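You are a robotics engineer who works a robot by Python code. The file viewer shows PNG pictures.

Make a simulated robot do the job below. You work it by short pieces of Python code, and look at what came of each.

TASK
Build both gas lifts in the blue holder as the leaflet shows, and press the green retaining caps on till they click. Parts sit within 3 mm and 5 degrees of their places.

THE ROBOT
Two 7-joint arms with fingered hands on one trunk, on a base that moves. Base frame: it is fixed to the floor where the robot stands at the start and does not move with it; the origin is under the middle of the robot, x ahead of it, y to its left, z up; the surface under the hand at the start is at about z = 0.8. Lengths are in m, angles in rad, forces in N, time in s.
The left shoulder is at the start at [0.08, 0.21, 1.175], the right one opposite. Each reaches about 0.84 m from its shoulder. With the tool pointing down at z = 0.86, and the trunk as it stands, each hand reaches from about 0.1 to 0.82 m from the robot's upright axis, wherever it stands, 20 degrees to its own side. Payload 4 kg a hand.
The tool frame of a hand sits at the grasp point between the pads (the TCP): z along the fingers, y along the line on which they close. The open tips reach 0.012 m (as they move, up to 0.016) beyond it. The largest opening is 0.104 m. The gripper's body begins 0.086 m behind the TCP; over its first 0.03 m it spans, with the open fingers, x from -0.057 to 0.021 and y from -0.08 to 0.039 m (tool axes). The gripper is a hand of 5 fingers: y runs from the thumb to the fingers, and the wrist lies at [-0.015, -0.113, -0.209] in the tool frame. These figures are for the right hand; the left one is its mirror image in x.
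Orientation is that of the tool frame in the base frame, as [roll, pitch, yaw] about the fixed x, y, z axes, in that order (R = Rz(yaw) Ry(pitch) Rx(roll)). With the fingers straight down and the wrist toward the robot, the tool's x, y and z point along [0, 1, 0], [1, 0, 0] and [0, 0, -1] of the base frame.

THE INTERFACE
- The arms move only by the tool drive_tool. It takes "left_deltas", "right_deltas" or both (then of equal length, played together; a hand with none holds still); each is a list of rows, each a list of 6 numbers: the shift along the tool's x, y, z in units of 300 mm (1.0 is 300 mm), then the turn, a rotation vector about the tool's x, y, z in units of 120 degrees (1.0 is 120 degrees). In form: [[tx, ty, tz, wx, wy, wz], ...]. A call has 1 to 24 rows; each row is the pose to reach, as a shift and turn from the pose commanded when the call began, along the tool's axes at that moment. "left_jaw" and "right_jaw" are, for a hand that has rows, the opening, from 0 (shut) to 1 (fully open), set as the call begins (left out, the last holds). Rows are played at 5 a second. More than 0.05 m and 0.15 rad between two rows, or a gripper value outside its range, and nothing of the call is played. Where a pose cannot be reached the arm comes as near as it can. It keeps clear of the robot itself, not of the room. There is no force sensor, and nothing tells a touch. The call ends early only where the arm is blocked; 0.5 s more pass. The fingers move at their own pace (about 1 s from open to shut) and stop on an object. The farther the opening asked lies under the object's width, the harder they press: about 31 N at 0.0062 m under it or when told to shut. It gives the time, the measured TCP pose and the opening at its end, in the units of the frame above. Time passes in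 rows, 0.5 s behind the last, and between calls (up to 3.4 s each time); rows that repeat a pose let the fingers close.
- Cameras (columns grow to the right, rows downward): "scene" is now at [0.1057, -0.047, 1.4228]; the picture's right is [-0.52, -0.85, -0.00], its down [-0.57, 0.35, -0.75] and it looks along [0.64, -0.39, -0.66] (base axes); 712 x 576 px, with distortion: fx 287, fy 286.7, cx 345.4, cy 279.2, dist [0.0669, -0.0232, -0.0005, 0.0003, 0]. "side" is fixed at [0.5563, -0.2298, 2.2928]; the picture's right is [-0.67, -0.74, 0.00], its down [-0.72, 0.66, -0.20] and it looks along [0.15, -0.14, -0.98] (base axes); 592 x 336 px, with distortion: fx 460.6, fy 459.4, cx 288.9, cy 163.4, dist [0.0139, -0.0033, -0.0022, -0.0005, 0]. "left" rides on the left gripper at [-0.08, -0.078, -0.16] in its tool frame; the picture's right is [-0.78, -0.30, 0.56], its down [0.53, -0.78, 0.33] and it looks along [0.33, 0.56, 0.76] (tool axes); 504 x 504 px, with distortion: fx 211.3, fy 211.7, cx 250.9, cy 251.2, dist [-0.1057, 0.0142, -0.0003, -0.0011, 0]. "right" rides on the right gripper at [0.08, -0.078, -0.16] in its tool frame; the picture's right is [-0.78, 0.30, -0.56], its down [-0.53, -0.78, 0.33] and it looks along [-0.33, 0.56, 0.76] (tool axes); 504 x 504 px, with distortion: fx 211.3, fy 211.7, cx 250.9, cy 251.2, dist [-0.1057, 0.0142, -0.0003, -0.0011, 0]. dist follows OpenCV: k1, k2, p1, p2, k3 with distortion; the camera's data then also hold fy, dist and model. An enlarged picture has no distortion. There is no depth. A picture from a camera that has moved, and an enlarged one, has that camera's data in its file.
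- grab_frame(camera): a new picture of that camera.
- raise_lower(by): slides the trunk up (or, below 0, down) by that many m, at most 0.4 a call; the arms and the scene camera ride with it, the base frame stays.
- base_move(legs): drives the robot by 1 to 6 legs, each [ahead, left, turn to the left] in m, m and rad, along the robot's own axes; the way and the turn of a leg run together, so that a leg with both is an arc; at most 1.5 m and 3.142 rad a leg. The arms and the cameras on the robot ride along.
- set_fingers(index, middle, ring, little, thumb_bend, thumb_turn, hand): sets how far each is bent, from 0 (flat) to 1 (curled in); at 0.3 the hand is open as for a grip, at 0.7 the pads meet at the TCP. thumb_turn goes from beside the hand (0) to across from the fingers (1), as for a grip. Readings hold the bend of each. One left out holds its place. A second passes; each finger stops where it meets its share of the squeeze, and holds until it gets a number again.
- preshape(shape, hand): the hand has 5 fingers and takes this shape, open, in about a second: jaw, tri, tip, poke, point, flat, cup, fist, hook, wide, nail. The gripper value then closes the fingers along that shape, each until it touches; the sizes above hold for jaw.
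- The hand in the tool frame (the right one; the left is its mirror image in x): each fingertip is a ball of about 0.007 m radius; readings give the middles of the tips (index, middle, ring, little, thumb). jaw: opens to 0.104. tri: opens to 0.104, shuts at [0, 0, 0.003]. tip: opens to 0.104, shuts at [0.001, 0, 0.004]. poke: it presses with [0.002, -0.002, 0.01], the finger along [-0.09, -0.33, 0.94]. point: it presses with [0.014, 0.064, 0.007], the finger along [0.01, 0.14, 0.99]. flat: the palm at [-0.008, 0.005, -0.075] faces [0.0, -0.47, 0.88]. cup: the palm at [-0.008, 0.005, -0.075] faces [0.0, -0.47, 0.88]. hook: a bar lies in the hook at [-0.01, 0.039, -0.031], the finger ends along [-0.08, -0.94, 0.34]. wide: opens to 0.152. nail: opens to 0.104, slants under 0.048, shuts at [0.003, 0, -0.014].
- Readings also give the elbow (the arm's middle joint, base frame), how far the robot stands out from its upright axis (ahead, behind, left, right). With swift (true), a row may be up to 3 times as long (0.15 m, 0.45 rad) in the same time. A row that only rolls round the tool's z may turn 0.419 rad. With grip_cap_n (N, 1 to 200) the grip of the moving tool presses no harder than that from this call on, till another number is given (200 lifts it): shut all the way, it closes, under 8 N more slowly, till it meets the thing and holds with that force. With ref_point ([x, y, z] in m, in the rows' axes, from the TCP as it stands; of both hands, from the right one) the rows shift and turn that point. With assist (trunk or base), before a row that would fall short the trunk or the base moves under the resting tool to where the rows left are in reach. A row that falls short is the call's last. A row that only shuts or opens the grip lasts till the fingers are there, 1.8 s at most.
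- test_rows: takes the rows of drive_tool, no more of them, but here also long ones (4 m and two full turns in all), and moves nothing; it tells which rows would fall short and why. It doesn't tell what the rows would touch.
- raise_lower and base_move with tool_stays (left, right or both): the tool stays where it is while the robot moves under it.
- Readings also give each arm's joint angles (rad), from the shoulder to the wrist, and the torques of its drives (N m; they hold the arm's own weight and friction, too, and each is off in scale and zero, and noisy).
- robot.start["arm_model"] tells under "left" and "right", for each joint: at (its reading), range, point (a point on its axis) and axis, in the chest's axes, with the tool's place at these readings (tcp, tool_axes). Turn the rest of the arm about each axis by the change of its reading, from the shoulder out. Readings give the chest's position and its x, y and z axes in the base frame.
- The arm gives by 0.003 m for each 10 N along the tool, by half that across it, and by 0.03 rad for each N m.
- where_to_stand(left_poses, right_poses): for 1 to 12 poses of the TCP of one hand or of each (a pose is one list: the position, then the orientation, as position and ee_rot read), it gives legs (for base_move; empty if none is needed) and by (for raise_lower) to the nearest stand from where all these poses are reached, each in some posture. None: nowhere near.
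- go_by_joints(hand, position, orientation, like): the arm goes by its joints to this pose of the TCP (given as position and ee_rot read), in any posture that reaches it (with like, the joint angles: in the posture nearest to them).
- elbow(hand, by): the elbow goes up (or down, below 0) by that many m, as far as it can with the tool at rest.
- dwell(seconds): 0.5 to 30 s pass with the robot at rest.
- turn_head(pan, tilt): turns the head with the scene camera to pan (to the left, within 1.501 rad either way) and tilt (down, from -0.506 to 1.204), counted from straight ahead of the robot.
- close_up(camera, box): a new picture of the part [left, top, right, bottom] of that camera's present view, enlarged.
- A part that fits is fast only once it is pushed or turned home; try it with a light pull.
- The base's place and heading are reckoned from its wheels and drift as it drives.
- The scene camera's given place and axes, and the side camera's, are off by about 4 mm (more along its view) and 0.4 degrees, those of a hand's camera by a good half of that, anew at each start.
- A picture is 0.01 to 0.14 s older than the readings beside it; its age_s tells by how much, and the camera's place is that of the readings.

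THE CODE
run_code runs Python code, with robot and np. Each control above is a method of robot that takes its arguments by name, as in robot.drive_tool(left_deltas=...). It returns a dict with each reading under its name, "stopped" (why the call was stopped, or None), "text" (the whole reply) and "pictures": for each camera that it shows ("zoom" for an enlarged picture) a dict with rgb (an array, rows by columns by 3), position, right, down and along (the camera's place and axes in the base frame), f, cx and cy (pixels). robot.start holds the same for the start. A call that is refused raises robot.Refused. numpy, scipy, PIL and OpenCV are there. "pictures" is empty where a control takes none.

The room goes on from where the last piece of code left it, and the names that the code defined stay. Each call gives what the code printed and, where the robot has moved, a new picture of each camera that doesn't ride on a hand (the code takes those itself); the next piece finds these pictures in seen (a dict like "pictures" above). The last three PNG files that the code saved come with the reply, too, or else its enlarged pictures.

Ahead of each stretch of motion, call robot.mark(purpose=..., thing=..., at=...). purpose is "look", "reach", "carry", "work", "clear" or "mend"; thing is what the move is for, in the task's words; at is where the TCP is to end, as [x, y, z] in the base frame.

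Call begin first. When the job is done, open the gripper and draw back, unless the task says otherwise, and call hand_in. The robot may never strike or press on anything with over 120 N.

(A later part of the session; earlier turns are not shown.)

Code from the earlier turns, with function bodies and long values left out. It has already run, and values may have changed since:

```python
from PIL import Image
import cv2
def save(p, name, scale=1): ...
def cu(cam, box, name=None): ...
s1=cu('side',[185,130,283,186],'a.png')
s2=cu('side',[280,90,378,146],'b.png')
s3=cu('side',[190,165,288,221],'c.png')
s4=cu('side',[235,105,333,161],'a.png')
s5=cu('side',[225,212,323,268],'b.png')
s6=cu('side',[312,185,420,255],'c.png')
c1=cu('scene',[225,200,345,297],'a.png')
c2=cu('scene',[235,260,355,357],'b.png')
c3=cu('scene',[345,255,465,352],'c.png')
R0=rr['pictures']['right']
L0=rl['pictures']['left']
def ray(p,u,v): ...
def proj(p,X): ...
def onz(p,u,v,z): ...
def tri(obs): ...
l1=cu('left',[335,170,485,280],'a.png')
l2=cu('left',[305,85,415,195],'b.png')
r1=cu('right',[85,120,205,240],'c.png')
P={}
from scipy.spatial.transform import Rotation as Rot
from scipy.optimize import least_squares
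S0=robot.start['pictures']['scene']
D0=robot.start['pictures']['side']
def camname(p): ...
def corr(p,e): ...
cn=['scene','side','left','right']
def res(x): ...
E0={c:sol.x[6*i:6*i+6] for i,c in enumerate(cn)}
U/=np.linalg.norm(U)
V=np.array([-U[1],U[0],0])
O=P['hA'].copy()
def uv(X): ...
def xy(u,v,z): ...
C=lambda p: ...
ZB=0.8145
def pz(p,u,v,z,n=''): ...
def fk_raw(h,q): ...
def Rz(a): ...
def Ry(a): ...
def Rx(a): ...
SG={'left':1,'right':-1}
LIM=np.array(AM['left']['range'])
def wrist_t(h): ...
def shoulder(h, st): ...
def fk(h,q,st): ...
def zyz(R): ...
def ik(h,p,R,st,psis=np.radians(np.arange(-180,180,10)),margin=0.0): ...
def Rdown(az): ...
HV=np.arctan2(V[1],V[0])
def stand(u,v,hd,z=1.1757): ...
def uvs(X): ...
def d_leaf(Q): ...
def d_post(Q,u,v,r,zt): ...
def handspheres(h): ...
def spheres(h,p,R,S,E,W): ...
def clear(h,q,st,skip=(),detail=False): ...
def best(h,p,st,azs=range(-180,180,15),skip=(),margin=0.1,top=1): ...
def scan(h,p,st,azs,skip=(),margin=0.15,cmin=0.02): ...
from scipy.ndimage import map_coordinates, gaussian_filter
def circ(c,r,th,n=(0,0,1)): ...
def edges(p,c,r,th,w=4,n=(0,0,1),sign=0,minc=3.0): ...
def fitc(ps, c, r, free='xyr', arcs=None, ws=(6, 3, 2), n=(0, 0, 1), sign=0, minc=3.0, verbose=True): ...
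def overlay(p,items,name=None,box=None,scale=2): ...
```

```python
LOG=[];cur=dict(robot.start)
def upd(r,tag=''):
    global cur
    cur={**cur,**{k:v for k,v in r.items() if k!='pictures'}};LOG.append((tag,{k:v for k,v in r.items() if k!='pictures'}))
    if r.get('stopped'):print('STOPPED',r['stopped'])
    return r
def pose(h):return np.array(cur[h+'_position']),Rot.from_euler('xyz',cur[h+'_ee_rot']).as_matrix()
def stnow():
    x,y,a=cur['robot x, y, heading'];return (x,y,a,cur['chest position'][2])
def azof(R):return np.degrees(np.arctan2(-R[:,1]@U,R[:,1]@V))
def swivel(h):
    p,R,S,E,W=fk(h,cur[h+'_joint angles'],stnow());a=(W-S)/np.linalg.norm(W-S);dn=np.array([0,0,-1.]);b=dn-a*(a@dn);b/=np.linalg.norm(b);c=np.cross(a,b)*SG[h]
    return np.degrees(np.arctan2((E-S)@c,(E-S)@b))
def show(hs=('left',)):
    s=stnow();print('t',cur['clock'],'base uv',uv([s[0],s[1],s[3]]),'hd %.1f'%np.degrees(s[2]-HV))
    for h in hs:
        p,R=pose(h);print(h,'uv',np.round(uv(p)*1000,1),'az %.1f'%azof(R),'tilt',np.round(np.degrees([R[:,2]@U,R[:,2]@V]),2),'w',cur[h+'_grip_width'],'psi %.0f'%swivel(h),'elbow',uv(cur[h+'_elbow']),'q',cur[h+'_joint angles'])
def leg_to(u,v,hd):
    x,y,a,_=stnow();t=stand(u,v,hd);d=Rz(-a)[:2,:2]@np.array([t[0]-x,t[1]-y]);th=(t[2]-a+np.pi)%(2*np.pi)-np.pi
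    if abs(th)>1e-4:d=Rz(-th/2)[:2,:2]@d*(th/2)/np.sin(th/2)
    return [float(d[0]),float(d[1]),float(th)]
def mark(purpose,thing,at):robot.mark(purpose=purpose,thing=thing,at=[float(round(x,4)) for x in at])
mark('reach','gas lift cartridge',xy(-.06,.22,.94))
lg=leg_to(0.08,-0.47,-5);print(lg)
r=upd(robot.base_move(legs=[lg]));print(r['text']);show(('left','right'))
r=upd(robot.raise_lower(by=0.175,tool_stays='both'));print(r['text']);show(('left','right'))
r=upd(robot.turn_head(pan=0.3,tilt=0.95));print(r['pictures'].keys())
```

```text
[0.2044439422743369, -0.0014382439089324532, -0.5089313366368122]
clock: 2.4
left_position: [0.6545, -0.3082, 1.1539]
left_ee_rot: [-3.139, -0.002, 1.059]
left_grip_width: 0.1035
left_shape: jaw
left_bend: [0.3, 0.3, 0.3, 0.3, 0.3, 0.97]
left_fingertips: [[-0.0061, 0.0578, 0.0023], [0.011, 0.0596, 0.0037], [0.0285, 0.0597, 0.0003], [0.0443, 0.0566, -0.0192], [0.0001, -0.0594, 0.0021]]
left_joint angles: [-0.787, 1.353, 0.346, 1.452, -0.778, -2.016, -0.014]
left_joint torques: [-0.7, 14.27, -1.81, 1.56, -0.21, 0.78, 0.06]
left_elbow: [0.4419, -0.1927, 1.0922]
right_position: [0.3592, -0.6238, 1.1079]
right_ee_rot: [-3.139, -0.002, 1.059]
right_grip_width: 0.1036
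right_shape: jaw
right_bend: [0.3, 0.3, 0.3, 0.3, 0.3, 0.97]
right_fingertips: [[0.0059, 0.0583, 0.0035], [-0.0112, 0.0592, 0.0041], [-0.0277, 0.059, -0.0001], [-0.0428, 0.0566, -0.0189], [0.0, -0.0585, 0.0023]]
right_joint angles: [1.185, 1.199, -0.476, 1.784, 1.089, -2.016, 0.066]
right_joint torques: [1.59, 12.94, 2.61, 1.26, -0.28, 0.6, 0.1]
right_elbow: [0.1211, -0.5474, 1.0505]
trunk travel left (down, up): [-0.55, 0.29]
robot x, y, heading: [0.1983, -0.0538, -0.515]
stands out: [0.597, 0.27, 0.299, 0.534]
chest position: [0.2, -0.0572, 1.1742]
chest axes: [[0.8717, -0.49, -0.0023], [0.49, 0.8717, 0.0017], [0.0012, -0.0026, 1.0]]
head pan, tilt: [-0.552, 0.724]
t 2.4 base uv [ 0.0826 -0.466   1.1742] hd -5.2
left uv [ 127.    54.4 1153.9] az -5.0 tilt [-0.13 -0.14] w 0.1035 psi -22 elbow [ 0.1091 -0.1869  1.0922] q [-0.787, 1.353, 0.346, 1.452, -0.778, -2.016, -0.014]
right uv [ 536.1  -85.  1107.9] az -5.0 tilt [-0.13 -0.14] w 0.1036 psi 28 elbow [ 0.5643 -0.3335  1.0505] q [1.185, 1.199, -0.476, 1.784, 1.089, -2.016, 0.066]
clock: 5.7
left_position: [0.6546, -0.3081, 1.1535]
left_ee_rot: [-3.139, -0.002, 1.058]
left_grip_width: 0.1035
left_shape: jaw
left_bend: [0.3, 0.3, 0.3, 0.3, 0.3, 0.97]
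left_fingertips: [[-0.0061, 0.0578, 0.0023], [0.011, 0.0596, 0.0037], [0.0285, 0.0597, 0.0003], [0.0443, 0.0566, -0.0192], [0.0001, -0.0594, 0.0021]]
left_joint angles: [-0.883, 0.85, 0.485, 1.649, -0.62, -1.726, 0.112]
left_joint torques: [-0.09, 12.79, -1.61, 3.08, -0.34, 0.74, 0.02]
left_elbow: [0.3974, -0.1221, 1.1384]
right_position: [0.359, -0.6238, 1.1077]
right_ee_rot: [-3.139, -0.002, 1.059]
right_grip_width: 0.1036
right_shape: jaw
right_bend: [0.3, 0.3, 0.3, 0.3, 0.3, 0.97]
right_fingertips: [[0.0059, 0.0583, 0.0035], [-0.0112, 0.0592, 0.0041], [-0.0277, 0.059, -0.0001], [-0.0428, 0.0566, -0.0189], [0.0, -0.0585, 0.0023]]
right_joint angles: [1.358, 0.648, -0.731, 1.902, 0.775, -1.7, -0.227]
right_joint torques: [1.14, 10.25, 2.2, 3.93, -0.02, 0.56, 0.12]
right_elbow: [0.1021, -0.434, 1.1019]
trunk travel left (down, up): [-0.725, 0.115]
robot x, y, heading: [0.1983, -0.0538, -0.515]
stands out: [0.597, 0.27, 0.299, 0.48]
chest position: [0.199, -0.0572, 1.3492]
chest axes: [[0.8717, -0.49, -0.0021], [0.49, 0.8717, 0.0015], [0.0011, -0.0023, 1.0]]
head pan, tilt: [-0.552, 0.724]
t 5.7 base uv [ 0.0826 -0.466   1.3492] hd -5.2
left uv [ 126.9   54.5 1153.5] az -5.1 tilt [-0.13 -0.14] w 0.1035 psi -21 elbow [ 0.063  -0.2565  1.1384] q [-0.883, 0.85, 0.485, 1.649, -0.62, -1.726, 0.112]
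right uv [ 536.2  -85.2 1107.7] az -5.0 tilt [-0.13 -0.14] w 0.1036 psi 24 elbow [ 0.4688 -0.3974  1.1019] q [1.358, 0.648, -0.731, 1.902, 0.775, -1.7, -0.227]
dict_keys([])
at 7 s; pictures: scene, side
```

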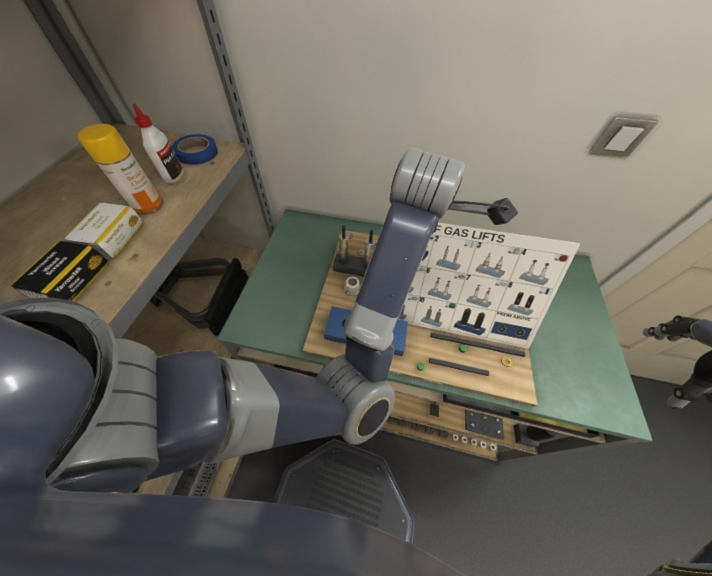

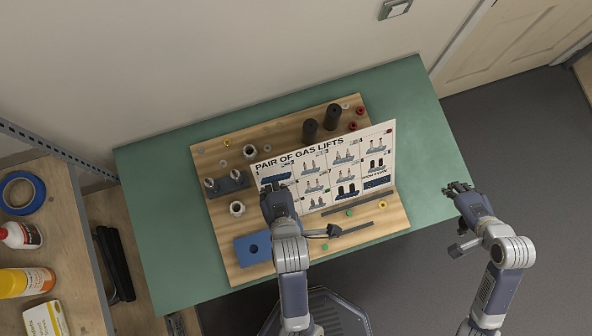

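```python
def jac(h,q,st):
    p0,R0_,*_=fk(h,q,st);J=np.zeros((6,7))
    for i in range(7):
        d=np.array(q,float);d[i]+=1e-5;p1,R1,*_=fk(h,d,st);J[:3,i]=(p1-p0)/1e-5;J[3:,i]=Rot.from_matrix(R1@R0_.T).as_rotvec()/1e-5
    return p0,R0_,J
def track(h,q,st,p,R,it=6):
    q=np.array(q,float)
    for k in range(it):
        p0,R0_,J=jac(h,q,st);e=np.r_[p-p0,Rot.from_matrix(R@R0_.T).as_rotvec()]
        dq=J.T@np.linalg.solve(J@J.T+1e-5*np.eye(6),e)
        lock=((q+dq<LIM[:,0])&(dq<0))|((q+dq>LIM[:,1])&(dq>0))
        if lock.any():
            J[:,lock]=0;dq=J.T@np.linalg.solve(J@J.T+1e-5*np.eye(6),e)
        dq*=min(1,0.3/max(abs(dq).max(),1e-9));q=np.clip(q+dq,LIM[:,0]-.01,LIM[:,1]+.01)
    return q,np.linalg.norm(fk(h,q,st)[0]-p)
for h in SG:
    q=np.array(LOG[0][1][h+'_joint angles']);s=list(stnow());s[3]=1.1742;p,R,*_=fk(h,q,s)
    for z in np.linspace(1.1742,1.3492,20):
        s[3]=z;q,e=track(h,q,s,p,R,2)
    print(q,cur[h+'_joint angles'])
def grab(cam):return robot.grab_frame(camera=cam)['pictures'][cam]
g=grab('left');save(g,'a.png',2)
print(pose('left')[1].T@(g['position']-pose('left')[0]))
```

```text
[-0.8843  0.8476  0.4879  1.6505 -0.6182 -1.7248  0.1099] [-0.883, 0.85, 0.485, 1.649, -0.62, -1.726, 0.112]
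[ 1.3584  0.6454 -0.7291  1.9029  0.773  -1.7006 -0.2297] [1.358, 0.649, -0.731, 1.901, 0.775, -1.7, -0.227]
[-0.0818 -0.0784 -0.1594]
at 7 s; pictures: a.png
```

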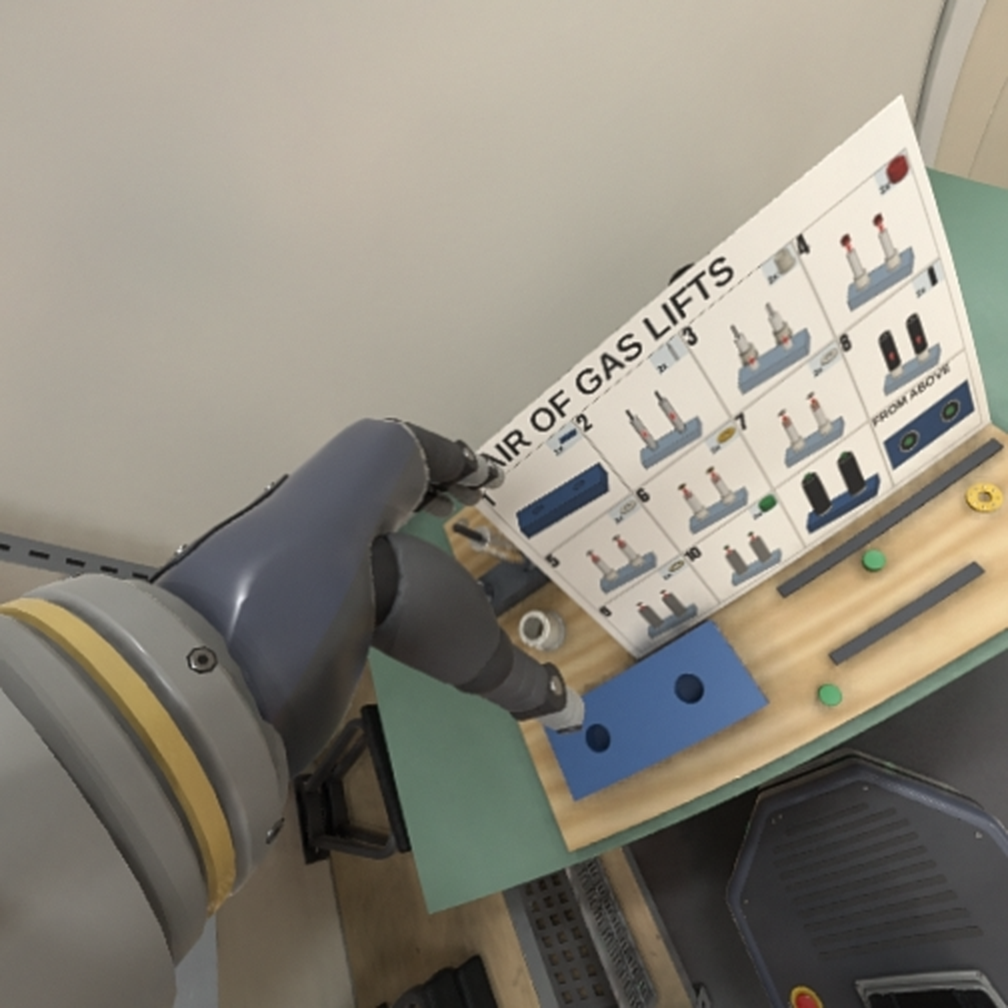

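```python
cu('left',[395,65,490,160],'a.png');cu('left',[365,140,500,275],'b.png');cu('left',[345,105,440,200],'c.png')
```

```text
at 7 s; pictures: a.png, b.png, c.png
```

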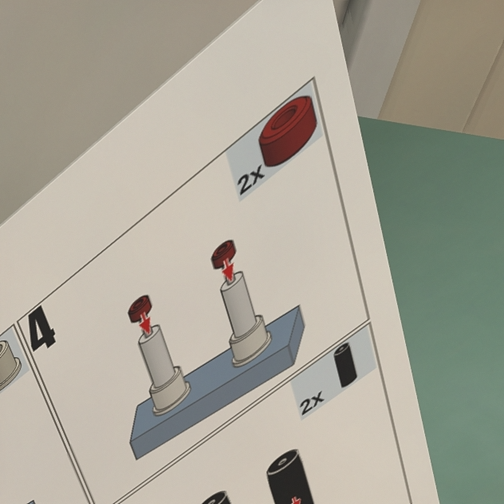

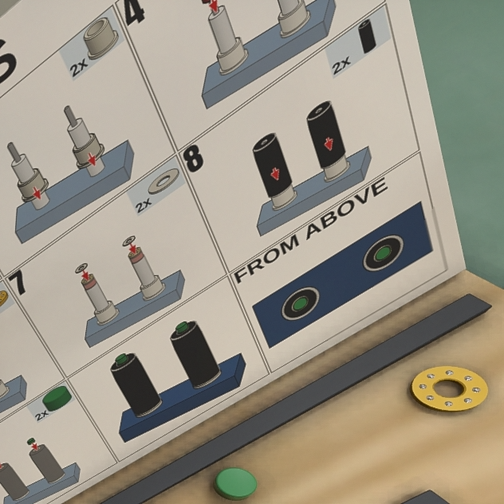

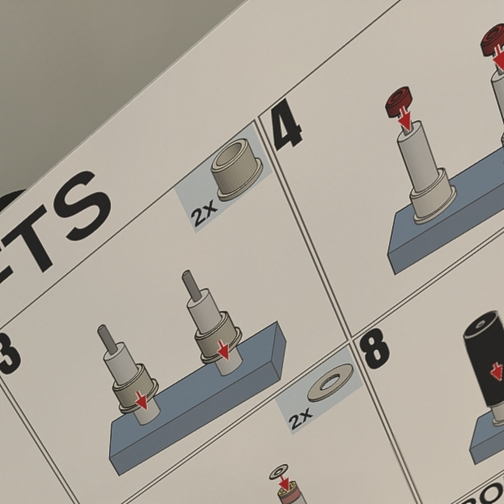

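```python
from scipy.interpolate import PchipInterpolator
from scipy.spatial.transform import Slerp
def camM(p):return np.array([p['right'],p['down'],p['along']]).T
EC={}
for c,p in(('scene',S0),('side',D0),('left',L0),('right',R0)):EC[c]=np.r_[camM(p).T@E0[c][:3],camM(p).T@E0[c][3:]]
def meta(p):return {k:v for k,v in p.items() if k not in('rgb','_g')}
def CC(p,e=None):
    e=EC[p['cam']] if e is None else e
    M=camM(p);q=dict(p);q['position']=np.array(p['position'])+M@e[:3];M2=M@Rot.from_rotvec(e[3:]).as_matrix()
    q['right'],q['down'],q['along']=M2.T;return q
STN=1;FR={0:np.array([O[0],O[1],HV]),1:np.array([O[0],O[1],HV])}
def setframe():
    global O,U,V,HV
    f=FR[STN];O=np.array([f[0],f[1],0]);HV=f[2];V=np.array([np.cos(HV),np.sin(HV),0]);U=np.array([V[1],-V[0],0])
def b2o(Q,f):
    Q=np.atleast_2d(Q);c,s=np.cos(f[2]),np.sin(f[2]);return np.c_[f[0]+Q[:,0]*s+Q[:,1]*c,f[1]-Q[:,0]*c+Q[:,1]*s,Q[:,2]]
_full={}
def full(cam):
    key=(cam,len(LOG))
    if key not in _full:
        p=grab(cam);p['cam']=cam;p['stn']=0 if cam=='side' else STN;p['shot']=(cam,len(LOG));_full.clear() if len(_full)>8 else None;_full[key]=p
    return _full[key]
def zoom(cam,X,k=6,name=None):
    p=full(cam);H,W_=p['rgb'].shape[:2];c=proj(CC(p),X)[0];w,h=W_/k,H/k
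    x0=np.clip(c[0]-w/2,0,W_-w);y0=np.clip(c[1]-h/2,0,H-h)
    z=robot.close_up(camera=cam,box=[int(round(x0)),int(round(y0)),int(round(x0))+int(np.ceil(w)),int(round(y0))+int(np.ceil(h))])['pictures']['zoom']
    z['cam']=cam;z['stn']=p['stn'];z['shot']=p['shot']
    if name:save(z,name)
    return z
def plan(h,wps,v=0.035,w=0.11,start=None,nmin=2,ease=True):
    p0,R0_=start or pose(h);ps=[p0]+[np.array(a[0]) for a in wps];Rs=[R0_]+[a[1] for a in wps]
    seg=[max(np.linalg.norm(ps[i+1]-ps[i])/v,Rot.from_matrix(Rs[i+1]@Rs[i].T).magnitude()/w,1e-3) for i in range(len(ps)-1)]
    s=np.r_[0,np.cumsum(seg)];rv=[np.zeros(3)]
    for i in range(len(Rs)-1):rv.append(rv[-1]+Rot.from_matrix(Rs[i+1]@Rs[i].T).as_rotvec())
    f=PchipInterpolator(s,np.c_[np.array(ps),np.array(rv)]);ss=np.linspace(0,s[-1],400);Y=f(ss)
    L=np.r_[0,np.cumsum(np.maximum(np.linalg.norm(np.diff(Y[:,:3],axis=0),axis=1)/v,np.linalg.norm(np.diff(Y[:,3:],axis=0),axis=1)/w))]+np.arange(400)*1e-9
    n=max(nmin,int(np.ceil(L[-1]+(1.5 if ease else 0))))
    wt=np.ones(n)
    if ease and n>=3:wt[0]=.6;wt[-1]=.35;wt[-2]=min(wt[-2],.75) if n>3 else 1
    Y=f(np.interp(np.cumsum(wt)/wt.sum()*L[-1],L,ss))
    out=[(y[:3],Rot.from_rotvec(y[3:]).as_matrix()@R0_) for y in Y];out[-1]=(ps[-1],Rs[-1]);return out
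def rows_of(h,tr,start=None):
    p0,R0_=start or pose(h)
    return [[float(x) for x in np.r_[R0_.T@(p-p0)/0.3,Rot.from_matrix(R0_.T@R).as_rotvec()/np.radians(120)]] for p,R in tr]
def psi_of(h,q,st):
    p,R,S,E,W=fk(h,q,st);a=(W-S)/np.linalg.norm(W-S);dn=np.array([0,0,-1.]);b=dn-a*(a@dn);b/=np.linalg.norm(b);c=np.cross(a,b)*SG[h]
    return np.degrees(np.arctan2((E-S)@c,(E-S)@b))
def sim(h,tr,q=None,st=None,skip=(),verbose=True):
    q=np.array(cur[h+'_joint angles'] if q is None else q);st=st or stnow();Dm={};em=0;mm=9
    for p,R in tr:
        q,e=track(h,q,st,p,R);em=max(em,e);m=np.minimum(q-LIM[:,0],LIM[:,1]-q);mm=min(mm,m.min())
        for k,d in clear(h,q,st,skip,True).items():Dm[k]=min(Dm.get(k,9),d)
    if verbose:print('rows',len(tr),'err %.4f'%em,'lim %.2f'%mm,'psi %.0f'%psi_of(h,q,st),'q',np.round(q,2),{k:round(float(d),3) for k,d in Dm.items() if d<0.08})
    return q
def drive(h,tr,jaw=None,cap=None,tag='',start=None):
    rows=rows_of(h,tr,start);assert len(rows)<=24,len(rows)
    kw={h+'_deltas':rows}
    if jaw is not None:kw[h+'_jaw']=float(jaw)
    if cap is not None:kw['grip_cap_n']=cap
    r=upd(robot.drive_tool(**kw),tag)
    for k in r:
        if 'short' in k or 'back' in k:print(k,r[k])
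    return r
def nudge(h,d,n=2,rot=None,jaw=None,cap=None,tag='',hold=0):
    # straight shift d (base frame) from the commanded pose
    p,R=pose(h);rot=np.zeros(3) if rot is None else np.array(rot)
    tr=[(p+np.array(d)*(i+1)/n,Rot.from_rotvec(rot*(i+1)/n).as_matrix()@R) for i in range(n)];tr+=[tr[-1]]*hold
    return drive(h,tr,jaw,cap,tag)
POSTS={'cA':(-.06,.22,.014,1.0),'cB':(.02,.22,.014,1.0),'t1':(.279,.289,.023,.96),'t2':(.362,.312,.023,.96)}
tr=plan('left',[(xy(-.02,.13,1.11),Rdown(-30)),(xy(-.06,.22,1.03),Rdown(-45))]);q=sim('left',tr)
s=(xy(-.06,.22,1.03),Rdown(-45))
for wp in([(xy(-.06,.22,.94),Rdown(-45))],[(xy(-.06,.22,1.0),Rdown(-45)),(xy(-.05,.1,1.04),Rdown(-55)),(xy(.11,0,.99),Rdown(-75))],[(xy(.11,0,.94),Rdown(-75))]):
    t2=plan('left',wp,start=s);q=sim('left',t2,q,skip=('cA',));s=wp[-1]
```

```text
rows 11 err 0.0000 lim 0.28 psi -32 q [-0.11  1.01  0.66  0.85  0.01 -1.41 -1.07] {'cA': 0.071, 'body': -0.009}
rows 5 err 0.0000 lim 0.61 psi -33 q [-0.07  0.94  0.68  0.65  0.05 -1.17 -1.17] {'cB': 0.037}
rows 13 err 0.0000 lim 0.17 psi -18 q [-0.71  0.48  0.66  1.55  0.29 -1.66 -1.08] {'cB': 0.043, 'body': -0.007}
rows 3 err 0.0000 lim 0.39 psi -17 q [-0.72  0.41  0.68  1.45  0.33 -1.52 -1.14] {'body': -0.01}
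at 7 s; pictures: none, as the robot has not moved
```

```python
def pick_q(h,p,R,psi,st=None,near=None):
    sols=ik(h,p,R,st or stnow(),[np.radians(psi)]);near=np.array(cur[h+'_joint angles'] if near is None else near)
    return min([s[1] for s in sols],key=lambda q:np.abs(q-near).sum())
def simj(h,q1,q0=None,st=None,skip=(),pr=True):
    q0=np.array(cur[h+'_joint angles'] if q0 is None else q0);st=st or stnow();Dm={}
    for t in np.linspace(0,1,11):
        q=q0+(q1-q0)*t;p,R,*_=fk(h,q,st)
        if pr:print(np.round(uv(p),3),round(azof(R)),np.round(R[:,2],2),'tips-leaf %.3f'%d_leaf(uvs(p+np.array(cur[h+'_fingertips'])@R.T)).min())
        for k,d in clear(h,q,st,skip,True).items():Dm[k]=min(Dm.get(k,9),d)
    print({k:round(float(d),3) for k,d in Dm.items() if d<0.1})
pg=xy(-.065,.205,1.045);Rg=Rdown(-45)
q1=pick_q('left',pg,Rg,38);print(q1);simj('left',q1)
q=q1;s=(pg,Rg)
for wp in([(xy(-.06,.22,.94),Rdown(-45))],[(xy(-.06,.22,1.0),Rdown(-45)),(xy(-.05,.1,1.04),Rdown(-55)),(xy(.11,0,.99),Rdown(-75))],[(xy(.11,0,.94),Rdown(-75))],[(xy(.11,0,1.03),Rdown(-75)),(xy(0,.2,1.04),Rdown(-50)),(xy(0.02,.22,.94),Rdown(-50))],[(xy(0.02,.22,1.0),Rdown(-50)),(xy(0,0,.99),Rdown(-75))]):
    t2=plan('left',wp,start=s);q=sim('left',t2,q,skip=('cA',));s=wp[-1]
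```

```text
[ 0.5048  1.0201 -0.7894  0.9637  1.012  -1.2214 -0.5903]
[0.127 0.051 1.156] -5 [ 0. -0. -1.] tips-leaf 0.116
[0.138 0.08  1.167] -13 [ 0.06 -0.02 -1.  ] tips-leaf 0.106
[0.143 0.106 1.174] -21 [ 0.1  -0.04 -0.99] tips-leaf 0.103
[0.142 0.128 1.175] -28 [ 0.14 -0.04 -0.99] tips-leaf 0.099
[0.134 0.148 1.17 ] -34 [ 0.16 -0.04 -0.99] tips-leaf 0.092
[0.12  0.166 1.158] -39 [ 0.16 -0.03 -0.99] tips-leaf 0.079
[0.098 0.181 1.141] -43 [ 0.16 -0.02 -0.99] tips-leaf 0.063
[0.068 0.193 1.12 ] -46 [ 0.13 -0.01 -0.99] tips-leaf 0.045
[0.031 0.201 1.097] -47 [ 0.1  0.  -1. ] tips-leaf 0.033
[-0.014  0.206  1.071] -47 [ 0.05  0.   -1.  ] tips-leaf 0.051
[-0.065  0.205  1.045] -45 [ 0.  0. -1.] tips-leaf 0.101
{'leaf': 0.064, 'shelf': 0.088, 'cA': 0.085, 'body': -0.016}
rows 5 err 0.0000 lim 0.61 psi 38 q [ 0.39  0.96 -0.77  0.65  1.06 -0.98 -0.81] {'cB': 0.037}
rows 13 err 0.0000 lim 0.56 psi 34 q [ 0.49  0.63 -1.06  1.55  0.91 -1.3  -0.58] {'shelf': 0.07, 'cB': 0.043}
rows 3 err 0.0000 lim 0.74 psi 32 q [ 0.51  0.55 -1.09  1.45  0.88 -1.19 -0.67] {}
rows 14 err 0.0000 lim 0.54 psi 39 q [ 0.22  0.99 -0.78  0.57  1.08 -0.93 -0.79] {'leaf': 0.026, 'cB': -0.015}
rows 10 err 0.0000 lim 0.53 psi 28 q [ 0.81  0.54 -1.02  1.63  0.98 -1.48 -0.86] {'leaf': 0.017, 'cB': 0.001}
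at 7 s; pictures: none, as the robot has not moved
```

```python
def rpy(R):return [float(x) for x in Rot.from_matrix(R).as_euler('xyz')]
pg=xy(-.07,.15,1.04);Rg=Rdown(-45)
q1=pick_q('left',pg,Rg,38);simj('left',q1,pr=False)
# calibration pictures from where the hand stands now
CAL=[]
for X in(xy(.055,0,.85),xy(.215,-.064,.825),xy(.32,.013,.825),xy(-.013,.139,.854)):CAL.append(zoom('left',X,4))
mark('reach','gas lift cartridge',xy(-.06,.22,.94))
r=upd(robot.go_by_joints(hand='left',position=[float(x) for x in pg],orientation=rpy(Rg),like=[float(x) for x in q1]));show()
r=upd(robot.preshape(shape='tri',hand='left'));print(cur['left_fingertips'],cur['left_bend'])
save(full('left'),'a.png',2)
za=zoom('left',xy(-.02,.22,.93),3,'b.png');zs=zoom('scene',xy(.055,0,.85),6,'c.png')
```

```text
{'leaf': 0.08, 'shelf': 0.065, 'cA': 0.084, 'body': -0.016}
t 11.2 base uv [ 0.0826 -0.466   1.3508] hd -5.2
left uv [ -70.8  150.4 1041.1] az -45.1 tilt [-0.06 -0.06] w 0.1035 psi 38 elbow [-0.2548 -0.1883  1.1517] q [0.672, 0.885, -0.881, 1.274, 0.974, -1.286, -0.492]
[[-0.0093, 0.0577, 0.0031], [0.0092, 0.0591, 0.0042], [0.0253, -0.0069, -0.0513], [0.0362, -0.0098, -0.057], [-0.0005, -0.0602, 0.0021]] [0.31, 0.3, 0.92, 0.93, 0.3, 0.97]
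at 12 s; pictures: scene, side, a.png, b.png, c.png
```

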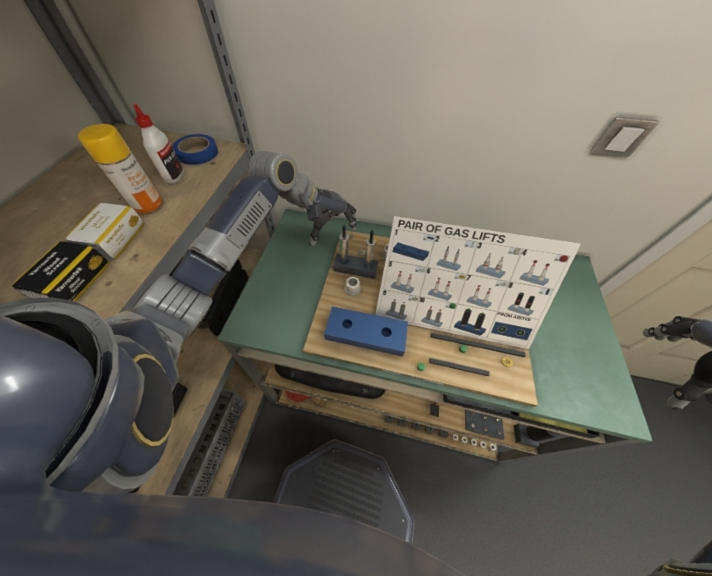

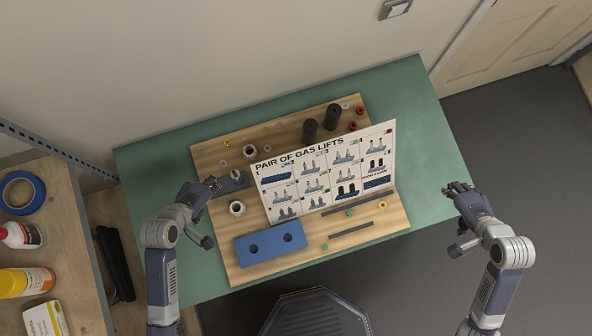

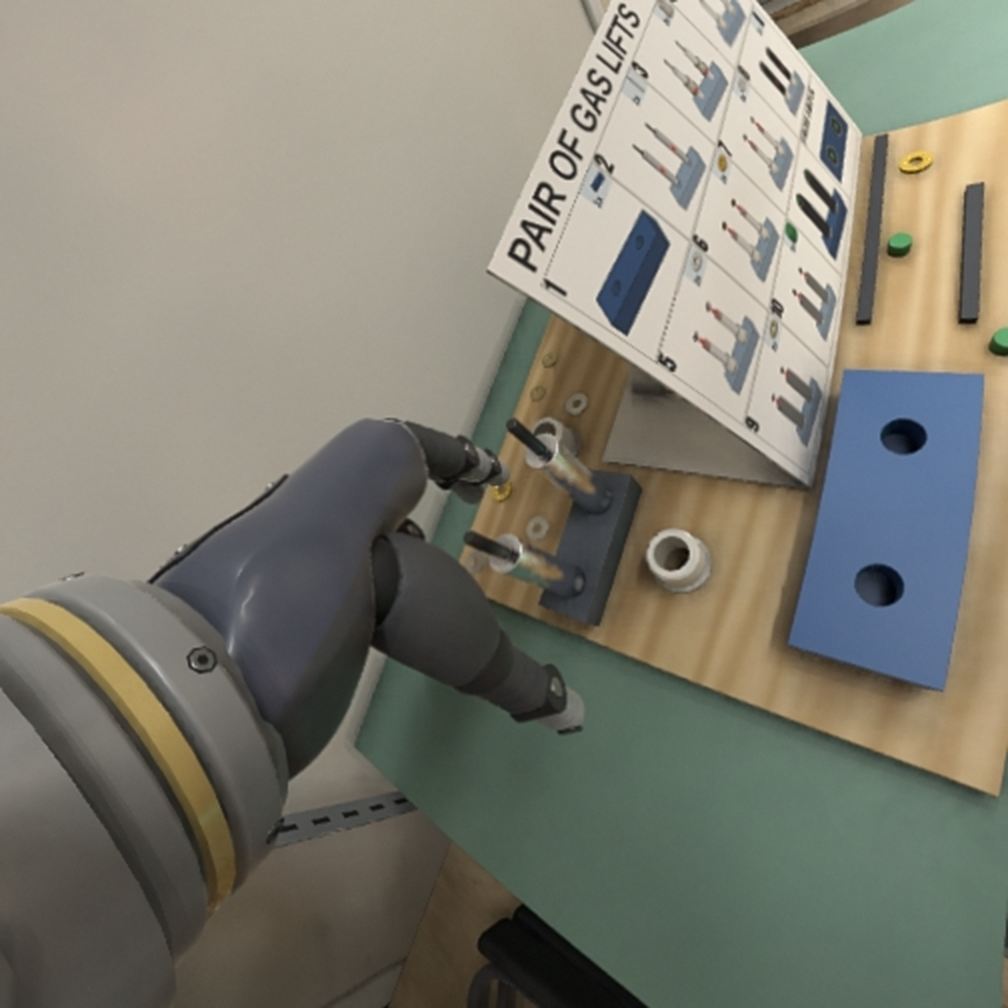

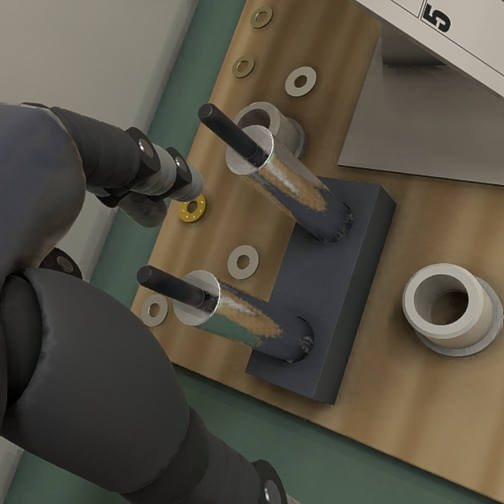

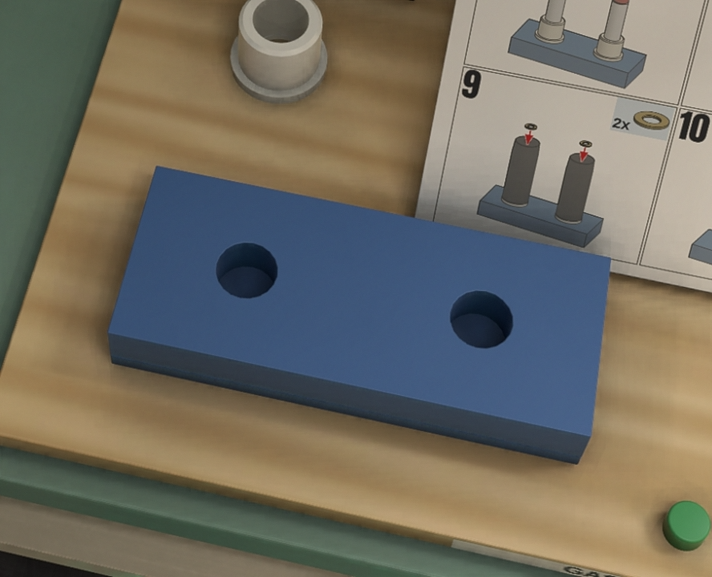

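```python
from scipy.sparse import lil_matrix
def getg(p):
    if '_g' not in p:p['_g']=np.stack([gaussian_filter(np.asarray(p['rgb'],float)[...,k],0.8) for k in range(3)],-1)
    return p['_g']
def locate(p,c,rs,search=20,arc=None):
    g=getg(p);gy,gx=np.gradient(g,axis=(0,1));H,W_=g.shape[:2];rs=np.atleast_1d(rs)
    th=np.radians(np.concatenate([np.arange(a,b,8.) for a,b in (arc or[(0,360)])]));sh=np.arange(-search,search+1);sc=0
    for r in rs:
        q=proj(p,circ(c,r,th));t=proj(p,circ(c,r,th+1e-3))-q;t/=np.linalg.norm(t,axis=1)[:,None]
        for qi,ti in zip(q,t):
            X=np.clip(np.round(qi[0]+sh).astype(int),0,W_-1);Y=np.clip(np.round(qi[1]+sh).astype(int),0,H-1)
            sc=sc+np.sqrt(np.minimum(np.linalg.norm(gx[np.ix_(Y,X)]*ti[1]-gy[np.ix_(Y,X)]*ti[0],axis=-1),25))
    j,i=np.unravel_index(np.argmax(gaussian_filter(sc,0.7)),sc.shape);q0=proj(p,c)[0]
    return onz(p,q0[0]+sh[i],q0[1]+sh[j],c[2])
PT={k:uv(P[k]) for k in('hA','hB','shA','shB','bush1top','bush2top','w1','w2','w3','w4','bearB','bearF','br1','br2','red1','red2','cap1','cap2')}
RAD={'hA':[.01425],'hB':[.01425],'shA':[.014],'shB':[.014],'bush1top':[.0144],'bush2top':[.0144],'w1':[.0134,.0059],'w2':[.0134,.0059],'w3':[.0134,.0059],'w4':[.0134,.0059],'bearB':[.0057],'bearF':[.0057],'br1':[.011,.006],'br2':[.011,.006],'red1':[.0057],'red2':[.0057],'cap1':[.009],'cap2':[.009]}
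OBS=[]
def W3(name,stn=None):return b2o(PT[name],FR[STN if stn is None else stn])[0]
def observe(p,names,search=12,name=None,add=True,arc=None,minin=0.5):
    getg(p);q=CC(p);items=[];H,W_=p['rgb'].shape[:2];res={}
    for k in names:
        c=W3(k,p['stn']);px=proj(q,c)[0]
        if not(5<px[0]<W_-5 and 5<px[1]<H-5):continue
        c1_=locate(q,c,RAD[k],search,arc)
        r=RAD[k][-1] if k[:2] in('w1','w2','w3','w4','br') and p['cam']!='side' else RAD[k][0]
        try:c2_,r2=fitc([q],c1_,r,'xyr',ws=(3,2),verbose=False,arcs=[arc])
        except Exception as ex:print(k,'fail');continue
        e=edges(q,c2_,r2,np.radians(np.arange(0,360,4.)),2);d=((proj(q,circ(c2_,r2,e[:,0]))-e[:,1:3])*e[:,3:5]).sum(1);inl=(abs(d)<0.7).sum()/90
        ok=inl>=minin and abs(r2-r)<0.0006
        print(p['cam'],k,'off mm',np.round([(c2_-c)@U*1000,(c2_-c)@V*1000],2),'d %.2f'%(r2*2000),'inl %.2f'%inl,'' if ok else 'REJ')
        items.append((c2_,r2));res[k]=c2_
        if ok and add:OBS.append(dict(p=meta(p),name=k,px=proj(q,c2_)[0]))
    if name:overlay(q,items,name)
    return res
for p,c in[(s1,'side'),(s2,'side'),(s3,'side'),(s4,'side'),(s5,'side'),(s6,'side'),(c1,'scene'),(c2,'scene'),(c3,'scene'),(l1,'left'),(l2,'left'),(r1,'right')]:
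    p['cam']=c;p['stn']=0;p['shot']=(c,-1)
for p,n in[(s1,['w1','w2','w3','bearB','bush2top']),(s2,['w4','red1','red2']),(s3,['shA','shB','bush1top']),(s4,['br1','br2']),(s5,['hA','hB']),(s6,['cap1','cap2','bearF']),(c1,['shA','shB','bush1top']),(c2,['hA','hB']),(c3,['cap1','cap2','bearF']),(l1,['hA','hB']),(l2,['shA','shB','bush1top','w2']),(r1,['hA','hB','bush1top'])]:observe(p,n,4)
print('--- stand 1')
for p,n in zip(CAL,[['hA','hB'],['cap1'],['cap2'],['bush1top']]):observe(p,n,20)
observe(zs,['hA','hB','cap1'],25,'a.png')
observe(za,['shA','shB','bush1top','w2','w3','br1','br2'],12,'b.png')
```

```text
side w1 off mm [-0.12  0.41] d 26.73 inl 1.00 
side w2 off mm [-0.12  0.05] d 26.86 inl 1.00 
side w3 off mm [-0.2   0.08] d 26.90 inl 1.00 
side bearB off mm [-0.17 -0.39] d 11.36 inl 1.00 
side bush2top off mm [-0.46  0.54] d 28.84 inl 1.00 
side w4 off mm [-0.1  -0.08] d 26.88 inl 1.00 
side red1 off mm [-0.31 -0.3 ] d 11.46 inl 0.93 
side red2 off mm [ 0.16 -0.03] d 11.28 inl 1.00 
side shA off mm [-0.1   0.08] d 28.02 inl 0.80 
side shB off mm [-0.18  0.02] d 27.96 inl 0.83 
side bush1top off mm [-0.44  0.7 ] d 28.77 inl 1.00 
side br1 off mm [0.01 0.29] d 21.91 inl 0.78 
side br2 off mm [0.04 0.14] d 21.87 inl 0.67 
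side hA off mm [-0.07  0.26] d 28.54 inl 0.94 
side hB off mm [-0.18  0.13] d 28.51 inl 1.00 
side cap1 off mm [ 0.35 -0.13] d 18.19 inl 0.98 
side cap2 off mm [ 0.36 -0.27] d 18.12 inl 0.96 
side bearF off mm [-0.22  0.04] d 11.54 inl 1.00 
scene shA off mm [-0.55  1.48] d 28.00 inl 0.56 
scene shB off mm [-0.38  0.79] d 27.93 inl 0.52 
scene bush1top off mm [-0.77  0.59] d 28.72 inl 1.00 
scene hA off mm [-0.27 -0.13] d 28.42 inl 1.00 
scene hB off mm [-0.22  0.19] d 28.42 inl 1.00 
scene cap1 off mm [0.31 0.4 ] d 18.39 inl 0.82 
scene cap2 off mm [0.78 1.01] d 18.45 inl 0.97 
scene bearF off mm [ 0.05 -0.21] d 11.06 inl 1.00 
left hA off mm [-0.35  0.3 ] d 28.36 inl 1.00 
left hB off mm [-0.32  0.51] d 28.44 inl 1.00 
left shA off mm [-0.5   0.88] d 28.08 inl 0.77 
left shB off mm [-0.58  0.48] d 28.00 inl 0.74 
left bush1top off mm [-0.88  0.67] d 28.63 inl 1.00 
left w2 off mm [-0.69 -0.6 ] d 11.10 inl 0.98 
right hA off mm [-0.41  0.21] d 28.49 inl 1.00 
right hB off mm [-0.43  0.38] d 28.49 inl 1.00 
right bush1top off mm [-1.26  1.38] d 28.70 inl 1.00 
--- stand 1
left hA off mm [ 2.59 -0.63] d 28.57 inl 1.00 
left hB off mm [ 2.74 -1.21] d 28.56 inl 1.00 
left cap1 off mm [ 3.45 -1.98] d 18.13 inl 0.88 
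left cap2 off mm [ 3.88 -2.52] d 18.11 inl 0.96 
left bush1top off mm [2.8  0.48] d 28.75 inl 1.00 
scene hA off mm [ 4.58 -0.82] d 28.53 inl 1.00 
scene hB off mm [ 4.69 -1.27] d 28.52 inl 1.00 
scene cap1 off mm [ 5.05 -1.54] d 18.29 inl 0.80 
left shA off mm [4.62 1.25] d 28.32 inl 0.73 
left shB off mm [5.22 0.49] d 28.27 inl 0.74 
left bush1top off mm [3.69 0.37] d 28.84 inl 1.00 
left w2 off mm [4.73 0.66] d 11.36 inl 1.00 
left w3 off mm [ 5.25 -0.11] d 11.08 inl 1.00 
left br1 off mm [5.94 0.2 ] d 11.56 inl 0.73 
left br2 off mm [ 6.28 -0.31] d 11.35 inl 0.89
at 12 s; pictures: a.png, b.png
```

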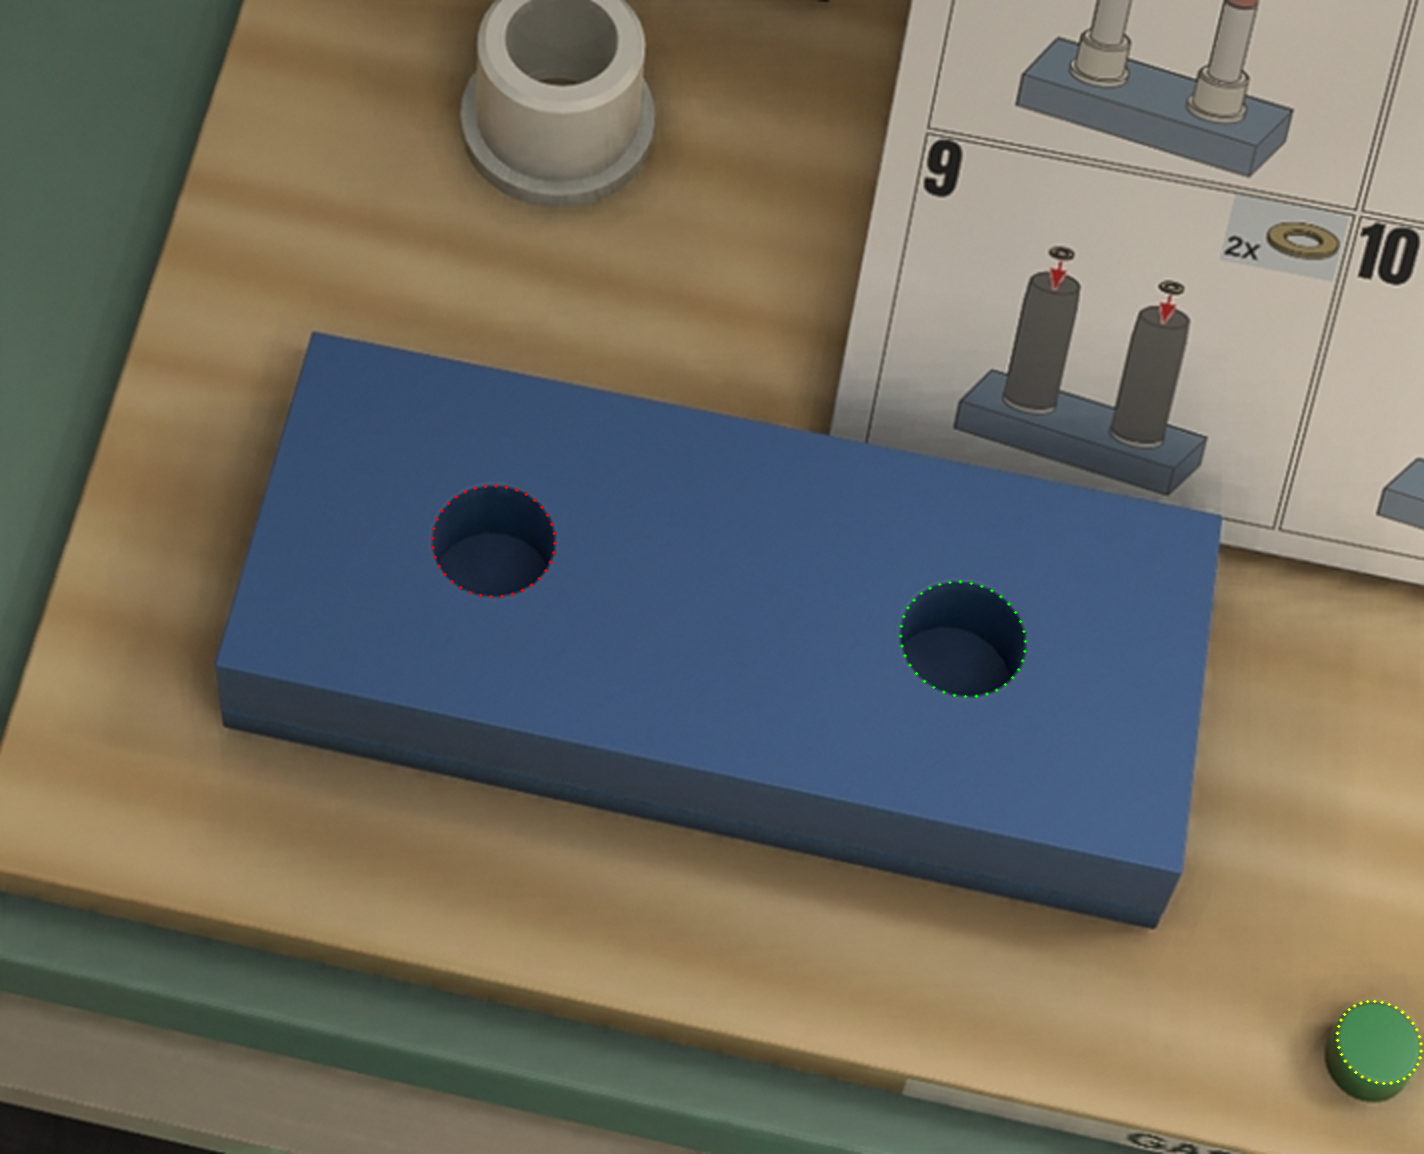

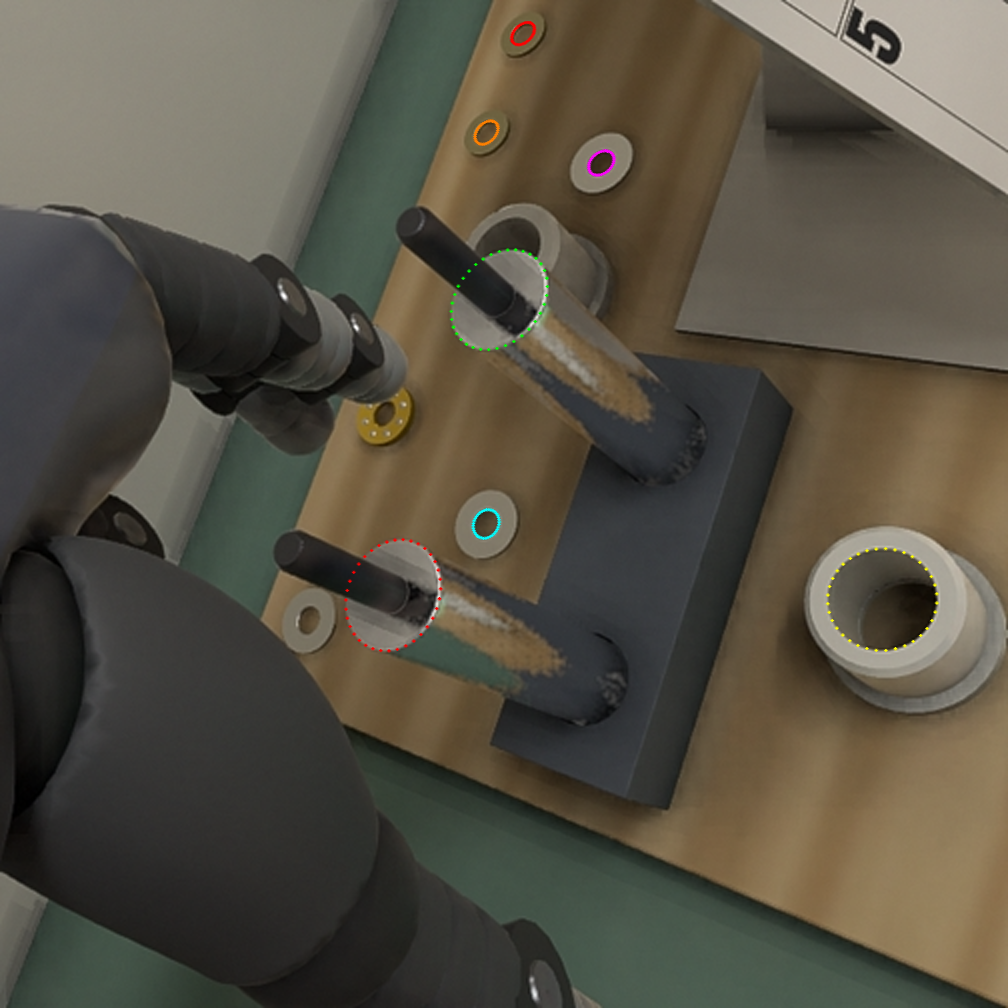

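```python
SH={};PRI={k:v.copy() for k,v in PT.items()};PSIG={}
def ba(verbose=True):
    global SH
    names=sorted({o['name'] for o in OBS});stns=sorted({o['p']['stn'] for o in OBS});shots=sorted({o['p']['shot'] for o in OBS if o['p']['cam']!='side'})
    ix={};x=[]
    def add(k,v):ix[k]=slice(len(x),len(x)+len(v));x.extend(v)
    for c in cn:add(c,EC[c])
    for s in stns:add(('s',s),FR[s])
    for n in names:add(('p',n),PT[n]);PRI.setdefault(n,PT[n].copy())
    for s in shots:add(('h',s),SH.get(s,np.zeros(6)))
    x=np.array(x);N=len(x)
    def ro(o,x):
        p=o['p'];e=x[ix[p['cam']]]+(x[ix[('h',p['shot'])]] if p['cam']!='side' else 0)
        return (proj(CC(p,e),b2o(x[ix[('p',o['name'])]],x[ix[('s',p['stn'])]]))[0]-o['px'])/0.4
    w0=np.zeros(N);m0=np.zeros(N)
    for c in cn:s=1 if c in('scene','side') else .6;w0[ix[c]]=1/(s*np.r_[.003,.003,.005,.006,.006,.006])
    for s in stns:w0[ix[('s',s)]]=1/np.r_[.05,.05,.05];m0[ix[('s',s)]]=FR[s]
    for n in names:w0[ix[('p',n)]]=1/np.array(PSIG.get(n,(.005,.005,.005)));m0[ix[('p',n)]]=PRI[n]
    w0[ix[('p','hA')]]=[1e5,1e5,200];m0[ix[('p','hA')]][:2]=0;w0[ix[('p','hB')]]=[1e4,1e5,200];m0[ix[('p','hB')]][:2]=[.11,0]
    for s in shots:w0[ix[('h',s)]]=1/np.r_[[.0003]*3,[.0008]*3]
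    for it in range(5):
        A=np.diag(w0**2);b=w0**2*(m0-x);rs=[]
        for o in OBS:
            p=o['p'];r0=ro(o,x);rs.append(r0);ks=[p['cam'],('s',p['stn']),('p',o['name'])];cols=np.concatenate([np.arange(N)[ix[k]] for k in ks]);J=np.zeros((2,len(cols)))
            for j,cix in enumerate(cols):x[cix]+=1e-6;J[:,j]=(ro(o,x)-r0)/1e-6;x[cix]-=1e-6
            if p['cam']!='side':cols=np.r_[cols,np.arange(N)[ix[('h',p['shot'])]]];J=np.c_[J,J[:,:6]]
            w=1/(1+(r0@r0)/9) if it>0 else 1
            A[np.ix_(cols,cols)]+=w*J.T@J;b[cols]-=w*J.T@r0
        x+=np.linalg.solve(A,b)
    sd=np.sqrt(np.diag(np.linalg.inv(A)))
    for c in cn:EC[c]=x[ix[c]].copy()
    for s in stns:FR[s]=x[ix[('s',s)]].copy()
    for n in names:PT[n]=x[ix[('p',n)]].copy()
    SH={s:x[ix[('h',s)]].copy() for s in shots};setframe();rs=np.array(rs)*.4
    print('BA n',len(OBS),'rms px %.2f'%np.sqrt((rs**2).mean()),'frame',FR[STN],'sd',sd[ix[('s',STN)]]*1000 if STN in stns else '')
    if verbose:
        for c in cn:print(c,EC[c]*1000,'sd',np.round(sd[ix[c]]*1000,1))
        for n in names:print(n,np.round(PT[n]*1000,2),np.round(sd[ix[('p',n)]]*1000,2))
        for s in shots[-8:]:print(s,np.round(SH[s]*1000,2))
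    for o,r in zip(OBS,rs):
        if np.linalg.norm(r)>1.5:print('  out',o['p']['shot'],o['name'],r)
def look(cam,names,k=6,search=15,**kw):
    out={}
    for n in names:out.update(observe(zoom(cam,W3(n),k),[n],search,**kw))
    return out
ba(False)
look('left',['hA','hB','cap2','bearF']);look('scene',['shA','shB','bush1top','cap2','bearF'])
ba();show()
```

```text
BA n 50 rms px 0.10 frame [ 0.6556 -0.1733 -0.4291] sd [0.7853 0.7418 2.2833]
left hA off mm [ 0.12 -0.6 ] d 28.83 inl 0.92 
left hB off mm [ 0.22 -0.56] d 28.74 inl 1.00 
left cap2 off mm [ 0.72 -0.31] d 17.94 inl 0.81 
left bearF off mm [ 1.3  -0.49] d 10.86 inl 1.00 
scene shA off mm [0.29 0.12] d 28.08 inl 0.66 
scene shB off mm [ 0.22 -0.02] d 28.05 inl 0.73 
scene bush1top off mm [ 0.16 -0.12] d 28.70 inl 1.00 
scene cap2 off mm [ 0.45 -0.1 ] d 18.09 inl 0.93 
scene bearF off mm [ 0.46 -0.29] d 11.24 inl 1.00 
BA n 59 rms px 0.12 frame [ 0.6556 -0.1728 -0.4284] sd [0.7077 0.6728 1.7823]
scene [ 2.3004  1.6356  5.8385  1.5583  3.5717 -8.7275] sd [1.3 1.7 1.1 2.1 1.7 1.5]
side [ 0.1044 -0.4773 -1.4419  2.2381 -2.3565  3.7996] sd [2.1 2.4 1.8 1.7 1.5 1.7]
left [-1.1916  3.2829  0.5287  1.9409  0.907  -0.4276] sd [0.9 0.7 1.  1.3 1.5 1.5]
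right [ 0.2727 -1.4652  1.4752  1.1984 -0.3653 -0.4431] sd [1.3 1.2 1.6 2.3 2.5 2.3]
bearB [ 19.07 360.59 819.48] [0.48 1.49 4.8 ]
bearF [433.73   4.12 818.08] [0.51 0.33 1.22]
br1 [152.42 363.73 817.05] [0.44 0.62 1.44]
br2 [201.82 363.67 817.18] [0.48 0.61 1.43]
bush1top [-13.39 139.36 854.56] [0.17 0.24 1.14]
bush2top [ 79.94 303.01 851.75] [0.37 1.32 4.84]
cap1 [214.1  -63.91 825.98] [0.24 0.21 1.14]
cap2 [321.57  12.69 825.95] [0.35 0.24 1.15]
hA [  0.     0.   849.34] [0.01 0.01 1.09]
hB [109.95  -0.   849.17] [0.09 0.01 1.08]
red1 [431.32 281.64 829.53] [1.22 1.25 4.75]
red2 [473.04 323.81 829.72] [1.36 1.38 4.69]
shA [-59.88 219.93 959.3 ] [0.28 0.42 1.15]
shB [ 20.1  219.84 959.3 ] [0.26 0.38 1.13]
w1 [-72.01 362.54 816.7 ] [0.7  1.5  4.77]
w2 [-15.07 296.29 816.53] [0.31 0.56 1.31]
w3 [139.24 301.16 816.98] [0.39 0.52 1.4 ]
w4 [432.59 359.13 816.65] [1.23 1.47 4.7 ]
('left', -1) [-0.12 -0.01 -0.16  0.51 -0.17 -0.19]
('left', 3) [-0.04 -0.03 -0.15 -0.05  0.11 -0.1 ]
('left', 5) [ 0.13  0.13  0.32 -0.37  0.11  0.27]
('right', -1) [ 0.01 -0.04  0.01  0.06 -0.02 -0.02]
('scene', -1) [ 0.03 -0.03  0.01 -0.01  0.32 -0.23]
('scene', 5) [-0.01  0.04  0.01  0.04 -0.25  0.07]
t 12.1 base uv [ 0.0818 -0.4654  1.3508] hd -5.0
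left uv [ -74.6  150.3 1041. ] az -44.8 tilt [-0.06 -0.06] w 0.1021 psi 38 elbow [-0.2569 -0.1893  1.1517] q [0.672, 0.885, -0.881, 1.274, 0.974, -1.286, -0.492]
at 12 s; pictures: 055_zoom.png, 056_zoom.png, 057_zoom.png
```

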